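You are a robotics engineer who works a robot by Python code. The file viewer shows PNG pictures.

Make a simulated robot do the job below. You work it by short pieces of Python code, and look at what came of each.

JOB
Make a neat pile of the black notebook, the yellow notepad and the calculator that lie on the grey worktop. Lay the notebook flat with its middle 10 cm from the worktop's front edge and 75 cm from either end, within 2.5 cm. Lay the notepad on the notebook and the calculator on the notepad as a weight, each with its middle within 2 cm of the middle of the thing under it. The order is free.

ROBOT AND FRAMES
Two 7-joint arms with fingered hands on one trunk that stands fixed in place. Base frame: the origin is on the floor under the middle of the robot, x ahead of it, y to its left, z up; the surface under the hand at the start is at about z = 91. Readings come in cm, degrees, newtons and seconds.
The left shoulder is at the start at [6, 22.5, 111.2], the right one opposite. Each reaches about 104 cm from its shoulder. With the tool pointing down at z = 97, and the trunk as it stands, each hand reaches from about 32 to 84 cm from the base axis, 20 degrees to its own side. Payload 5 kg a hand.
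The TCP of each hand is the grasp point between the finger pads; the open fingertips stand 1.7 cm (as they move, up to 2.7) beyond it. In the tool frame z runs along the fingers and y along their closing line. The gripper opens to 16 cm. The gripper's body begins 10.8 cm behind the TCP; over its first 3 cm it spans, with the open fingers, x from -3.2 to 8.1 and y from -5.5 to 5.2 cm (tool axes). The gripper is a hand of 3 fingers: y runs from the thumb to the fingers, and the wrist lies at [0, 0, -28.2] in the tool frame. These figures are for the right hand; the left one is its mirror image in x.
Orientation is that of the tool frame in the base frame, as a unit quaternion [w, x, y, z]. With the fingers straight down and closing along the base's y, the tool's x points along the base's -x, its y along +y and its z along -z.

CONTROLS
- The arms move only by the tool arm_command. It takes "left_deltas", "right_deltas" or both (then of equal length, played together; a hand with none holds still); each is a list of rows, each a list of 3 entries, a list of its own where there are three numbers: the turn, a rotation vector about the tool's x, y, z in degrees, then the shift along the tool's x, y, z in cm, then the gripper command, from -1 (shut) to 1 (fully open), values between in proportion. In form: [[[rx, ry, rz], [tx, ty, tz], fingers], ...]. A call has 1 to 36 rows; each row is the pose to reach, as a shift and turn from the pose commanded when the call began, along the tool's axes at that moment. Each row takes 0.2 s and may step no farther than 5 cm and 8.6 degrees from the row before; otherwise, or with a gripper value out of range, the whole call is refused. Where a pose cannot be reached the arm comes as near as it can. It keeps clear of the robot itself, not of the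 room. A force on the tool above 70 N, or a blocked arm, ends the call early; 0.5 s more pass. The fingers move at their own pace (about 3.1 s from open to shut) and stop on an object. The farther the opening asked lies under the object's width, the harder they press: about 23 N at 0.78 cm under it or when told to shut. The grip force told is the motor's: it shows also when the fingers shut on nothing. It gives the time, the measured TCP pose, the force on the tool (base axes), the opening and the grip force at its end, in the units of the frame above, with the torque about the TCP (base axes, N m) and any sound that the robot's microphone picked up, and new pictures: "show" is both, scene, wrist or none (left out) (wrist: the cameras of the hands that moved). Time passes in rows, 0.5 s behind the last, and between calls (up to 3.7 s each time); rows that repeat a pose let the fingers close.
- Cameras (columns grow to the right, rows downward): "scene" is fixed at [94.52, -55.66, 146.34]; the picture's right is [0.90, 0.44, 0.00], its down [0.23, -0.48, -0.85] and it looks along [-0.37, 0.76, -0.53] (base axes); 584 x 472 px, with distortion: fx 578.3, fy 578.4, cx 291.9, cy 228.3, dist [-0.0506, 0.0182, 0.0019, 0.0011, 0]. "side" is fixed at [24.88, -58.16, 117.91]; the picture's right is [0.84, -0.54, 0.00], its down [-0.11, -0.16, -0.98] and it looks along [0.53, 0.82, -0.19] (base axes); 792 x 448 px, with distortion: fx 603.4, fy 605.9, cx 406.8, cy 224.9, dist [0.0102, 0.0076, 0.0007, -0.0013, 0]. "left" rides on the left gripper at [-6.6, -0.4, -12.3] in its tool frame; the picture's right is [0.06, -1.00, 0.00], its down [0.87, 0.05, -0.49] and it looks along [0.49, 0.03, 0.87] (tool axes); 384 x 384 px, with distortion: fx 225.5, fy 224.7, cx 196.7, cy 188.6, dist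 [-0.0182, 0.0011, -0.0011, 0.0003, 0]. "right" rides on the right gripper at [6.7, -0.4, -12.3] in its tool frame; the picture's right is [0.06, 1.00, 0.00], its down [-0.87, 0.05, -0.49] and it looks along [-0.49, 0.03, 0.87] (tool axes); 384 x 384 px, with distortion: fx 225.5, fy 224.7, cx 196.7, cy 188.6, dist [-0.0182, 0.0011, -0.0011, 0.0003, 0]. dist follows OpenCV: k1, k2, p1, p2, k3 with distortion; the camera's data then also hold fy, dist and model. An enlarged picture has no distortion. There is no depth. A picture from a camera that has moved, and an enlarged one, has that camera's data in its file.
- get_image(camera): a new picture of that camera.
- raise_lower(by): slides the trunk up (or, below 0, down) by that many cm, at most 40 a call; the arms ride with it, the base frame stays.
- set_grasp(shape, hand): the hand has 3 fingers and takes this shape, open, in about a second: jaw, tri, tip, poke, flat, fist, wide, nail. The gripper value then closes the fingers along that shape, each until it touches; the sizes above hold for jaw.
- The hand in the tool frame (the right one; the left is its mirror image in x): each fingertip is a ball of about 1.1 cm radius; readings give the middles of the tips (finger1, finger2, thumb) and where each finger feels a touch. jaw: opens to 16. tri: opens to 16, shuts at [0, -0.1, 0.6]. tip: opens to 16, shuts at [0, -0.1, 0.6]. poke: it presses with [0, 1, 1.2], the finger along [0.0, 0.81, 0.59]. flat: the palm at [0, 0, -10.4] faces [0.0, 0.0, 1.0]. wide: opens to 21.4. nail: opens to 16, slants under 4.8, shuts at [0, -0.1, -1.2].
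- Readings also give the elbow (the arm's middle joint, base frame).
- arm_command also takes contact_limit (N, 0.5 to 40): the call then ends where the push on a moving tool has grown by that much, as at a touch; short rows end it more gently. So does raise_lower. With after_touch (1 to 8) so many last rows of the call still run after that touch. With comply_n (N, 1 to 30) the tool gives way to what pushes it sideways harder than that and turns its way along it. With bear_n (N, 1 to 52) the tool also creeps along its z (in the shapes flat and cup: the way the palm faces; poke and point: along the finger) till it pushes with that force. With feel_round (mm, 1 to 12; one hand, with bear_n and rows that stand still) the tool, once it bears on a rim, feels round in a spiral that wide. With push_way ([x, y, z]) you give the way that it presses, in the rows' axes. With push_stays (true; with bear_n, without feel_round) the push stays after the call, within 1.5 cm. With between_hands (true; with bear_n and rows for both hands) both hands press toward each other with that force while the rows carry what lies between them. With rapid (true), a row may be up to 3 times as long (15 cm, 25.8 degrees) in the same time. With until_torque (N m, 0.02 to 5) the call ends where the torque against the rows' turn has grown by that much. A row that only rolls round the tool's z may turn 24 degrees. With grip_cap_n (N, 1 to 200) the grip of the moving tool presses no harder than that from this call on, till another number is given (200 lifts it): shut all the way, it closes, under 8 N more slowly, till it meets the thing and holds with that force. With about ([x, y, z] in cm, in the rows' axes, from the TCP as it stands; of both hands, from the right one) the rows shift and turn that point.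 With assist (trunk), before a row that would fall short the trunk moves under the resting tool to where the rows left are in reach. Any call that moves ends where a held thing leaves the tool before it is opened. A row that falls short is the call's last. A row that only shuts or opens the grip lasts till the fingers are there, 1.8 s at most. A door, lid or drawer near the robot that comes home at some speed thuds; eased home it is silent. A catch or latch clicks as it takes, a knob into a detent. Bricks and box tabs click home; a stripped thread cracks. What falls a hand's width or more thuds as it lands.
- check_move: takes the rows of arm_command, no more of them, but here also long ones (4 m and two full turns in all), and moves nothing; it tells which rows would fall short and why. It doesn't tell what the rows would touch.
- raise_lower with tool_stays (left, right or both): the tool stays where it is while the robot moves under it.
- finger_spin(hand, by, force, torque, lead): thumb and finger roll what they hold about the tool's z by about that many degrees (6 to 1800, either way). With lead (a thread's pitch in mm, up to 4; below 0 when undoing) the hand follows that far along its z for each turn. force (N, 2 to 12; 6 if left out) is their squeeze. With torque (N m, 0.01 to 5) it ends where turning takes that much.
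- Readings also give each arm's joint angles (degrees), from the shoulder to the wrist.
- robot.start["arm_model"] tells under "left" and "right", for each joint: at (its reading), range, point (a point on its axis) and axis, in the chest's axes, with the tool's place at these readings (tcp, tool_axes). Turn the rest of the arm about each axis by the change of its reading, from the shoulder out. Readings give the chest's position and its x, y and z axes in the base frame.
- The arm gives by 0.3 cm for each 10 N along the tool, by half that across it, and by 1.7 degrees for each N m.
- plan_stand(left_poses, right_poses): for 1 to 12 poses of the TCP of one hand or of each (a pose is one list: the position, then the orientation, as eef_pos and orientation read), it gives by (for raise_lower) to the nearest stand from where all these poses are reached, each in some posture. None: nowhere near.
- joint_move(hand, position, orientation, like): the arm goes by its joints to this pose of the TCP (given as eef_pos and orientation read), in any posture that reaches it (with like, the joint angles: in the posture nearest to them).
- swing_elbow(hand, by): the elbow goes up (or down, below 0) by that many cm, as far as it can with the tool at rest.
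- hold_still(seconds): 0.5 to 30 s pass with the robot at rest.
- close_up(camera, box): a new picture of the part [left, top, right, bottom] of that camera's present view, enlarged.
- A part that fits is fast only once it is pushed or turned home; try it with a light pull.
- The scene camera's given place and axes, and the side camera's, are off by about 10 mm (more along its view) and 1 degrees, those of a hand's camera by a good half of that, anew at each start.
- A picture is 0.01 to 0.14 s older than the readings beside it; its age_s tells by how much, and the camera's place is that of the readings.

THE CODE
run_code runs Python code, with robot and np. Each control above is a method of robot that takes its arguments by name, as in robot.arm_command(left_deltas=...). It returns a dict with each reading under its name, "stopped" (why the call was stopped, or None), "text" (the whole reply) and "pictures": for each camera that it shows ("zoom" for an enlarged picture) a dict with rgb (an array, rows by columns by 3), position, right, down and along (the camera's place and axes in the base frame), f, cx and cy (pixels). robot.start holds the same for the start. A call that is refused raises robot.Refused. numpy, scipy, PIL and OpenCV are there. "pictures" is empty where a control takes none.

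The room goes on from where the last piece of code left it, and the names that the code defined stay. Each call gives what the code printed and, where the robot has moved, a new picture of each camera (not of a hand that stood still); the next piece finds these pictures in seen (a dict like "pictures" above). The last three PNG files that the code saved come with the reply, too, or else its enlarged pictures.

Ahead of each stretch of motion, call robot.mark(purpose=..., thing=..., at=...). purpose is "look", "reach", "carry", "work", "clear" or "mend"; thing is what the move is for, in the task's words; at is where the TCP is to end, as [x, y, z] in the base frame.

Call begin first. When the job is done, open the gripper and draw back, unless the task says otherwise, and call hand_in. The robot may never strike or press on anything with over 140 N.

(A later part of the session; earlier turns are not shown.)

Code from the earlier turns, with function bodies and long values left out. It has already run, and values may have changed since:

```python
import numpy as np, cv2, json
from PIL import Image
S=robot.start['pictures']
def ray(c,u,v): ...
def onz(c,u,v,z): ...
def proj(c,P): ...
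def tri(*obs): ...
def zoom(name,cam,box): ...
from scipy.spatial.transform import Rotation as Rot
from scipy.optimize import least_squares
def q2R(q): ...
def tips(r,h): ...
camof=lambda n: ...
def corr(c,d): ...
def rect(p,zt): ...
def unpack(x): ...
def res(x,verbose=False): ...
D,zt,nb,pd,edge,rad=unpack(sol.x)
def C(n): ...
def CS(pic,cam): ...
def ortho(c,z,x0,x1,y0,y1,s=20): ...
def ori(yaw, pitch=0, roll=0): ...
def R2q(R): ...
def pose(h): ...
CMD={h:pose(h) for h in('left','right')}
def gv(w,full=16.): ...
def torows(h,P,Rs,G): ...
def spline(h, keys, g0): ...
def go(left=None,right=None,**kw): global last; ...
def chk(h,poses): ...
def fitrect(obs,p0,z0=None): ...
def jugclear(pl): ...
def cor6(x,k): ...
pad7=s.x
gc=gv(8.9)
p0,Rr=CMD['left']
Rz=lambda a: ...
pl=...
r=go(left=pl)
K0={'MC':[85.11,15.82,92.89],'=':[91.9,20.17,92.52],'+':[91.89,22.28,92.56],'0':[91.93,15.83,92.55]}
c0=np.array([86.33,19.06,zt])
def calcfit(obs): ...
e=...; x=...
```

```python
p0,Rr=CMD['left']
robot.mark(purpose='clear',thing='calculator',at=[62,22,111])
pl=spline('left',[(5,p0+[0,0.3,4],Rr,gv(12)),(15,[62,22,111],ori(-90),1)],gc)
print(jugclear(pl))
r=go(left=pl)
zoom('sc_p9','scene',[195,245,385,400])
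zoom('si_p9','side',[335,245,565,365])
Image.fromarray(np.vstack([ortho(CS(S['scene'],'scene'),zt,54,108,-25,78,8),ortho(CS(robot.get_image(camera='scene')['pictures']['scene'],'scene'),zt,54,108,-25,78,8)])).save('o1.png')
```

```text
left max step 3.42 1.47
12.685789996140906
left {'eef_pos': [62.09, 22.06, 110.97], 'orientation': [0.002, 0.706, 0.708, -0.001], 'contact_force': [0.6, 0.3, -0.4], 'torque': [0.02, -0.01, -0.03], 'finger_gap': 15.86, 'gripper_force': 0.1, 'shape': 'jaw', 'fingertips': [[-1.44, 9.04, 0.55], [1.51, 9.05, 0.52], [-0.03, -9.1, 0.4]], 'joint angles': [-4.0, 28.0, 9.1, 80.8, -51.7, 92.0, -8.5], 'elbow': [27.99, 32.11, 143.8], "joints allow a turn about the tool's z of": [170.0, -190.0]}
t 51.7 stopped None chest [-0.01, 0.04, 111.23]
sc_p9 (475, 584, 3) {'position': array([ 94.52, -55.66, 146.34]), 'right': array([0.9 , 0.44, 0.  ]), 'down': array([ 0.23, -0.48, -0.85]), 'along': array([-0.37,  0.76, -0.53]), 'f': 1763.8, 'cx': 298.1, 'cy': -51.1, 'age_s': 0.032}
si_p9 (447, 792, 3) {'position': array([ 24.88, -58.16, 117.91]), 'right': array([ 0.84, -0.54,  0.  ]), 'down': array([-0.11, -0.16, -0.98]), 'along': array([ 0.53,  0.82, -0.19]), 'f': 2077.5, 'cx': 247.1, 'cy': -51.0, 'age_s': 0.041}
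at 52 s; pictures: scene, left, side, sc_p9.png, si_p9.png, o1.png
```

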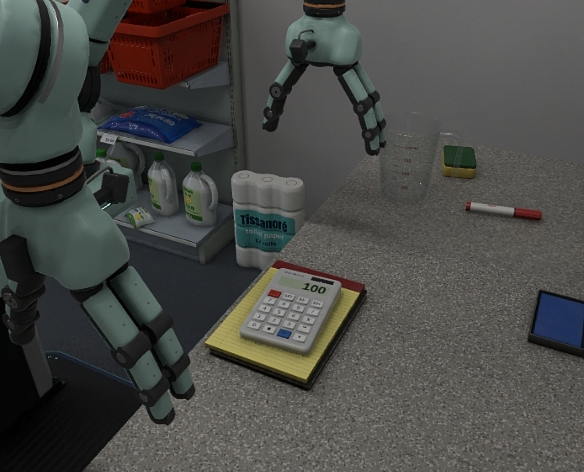

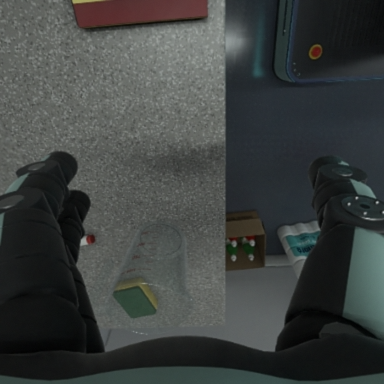

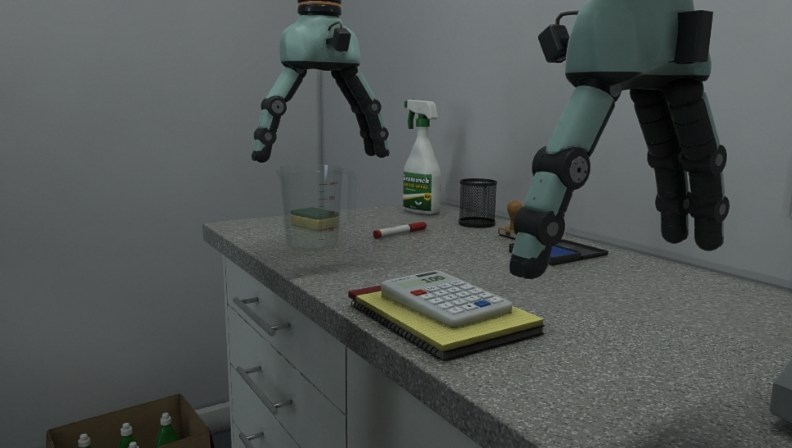

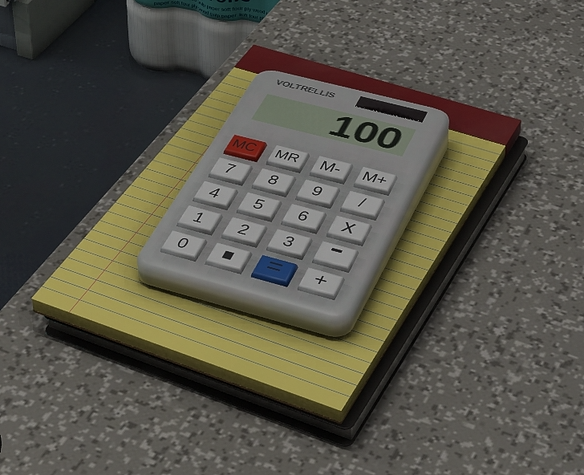

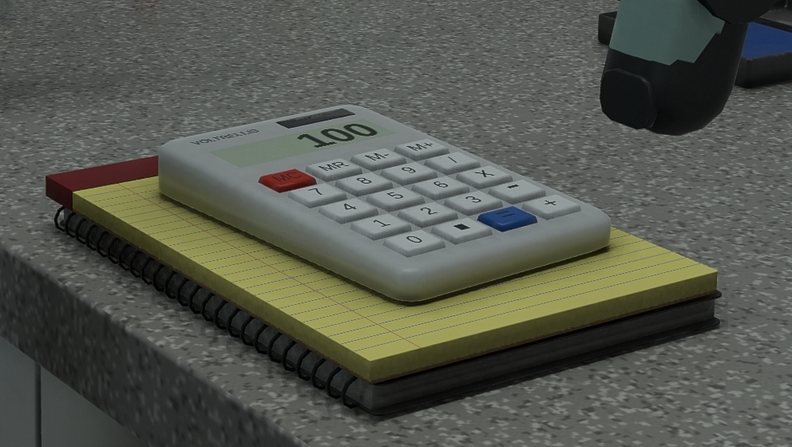

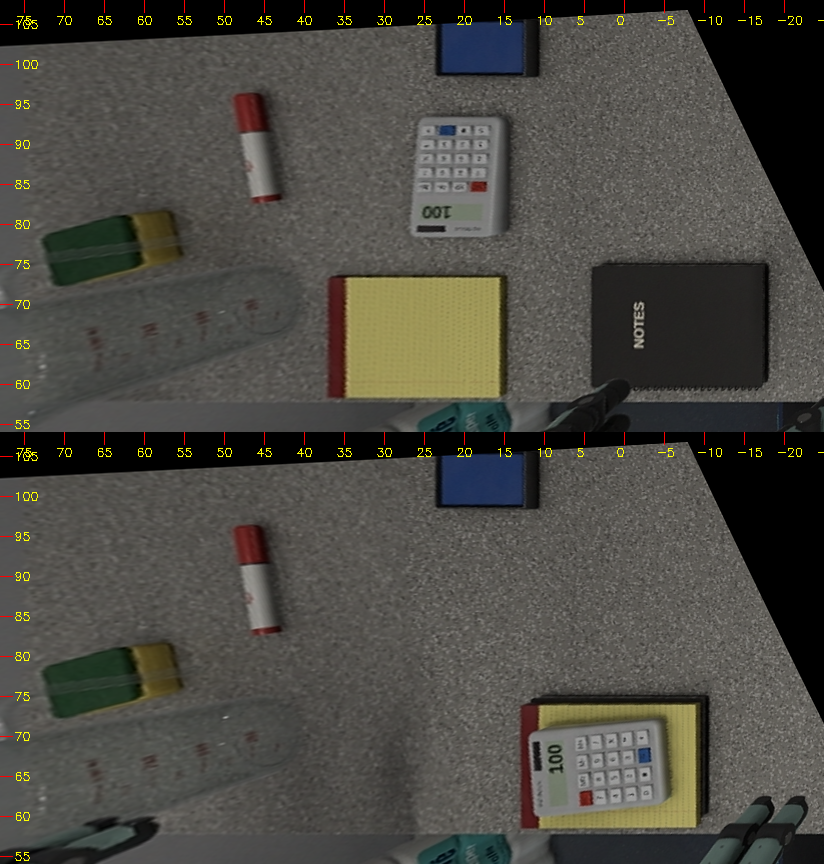

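Request:
hand_in()

```text
Handed in.
```

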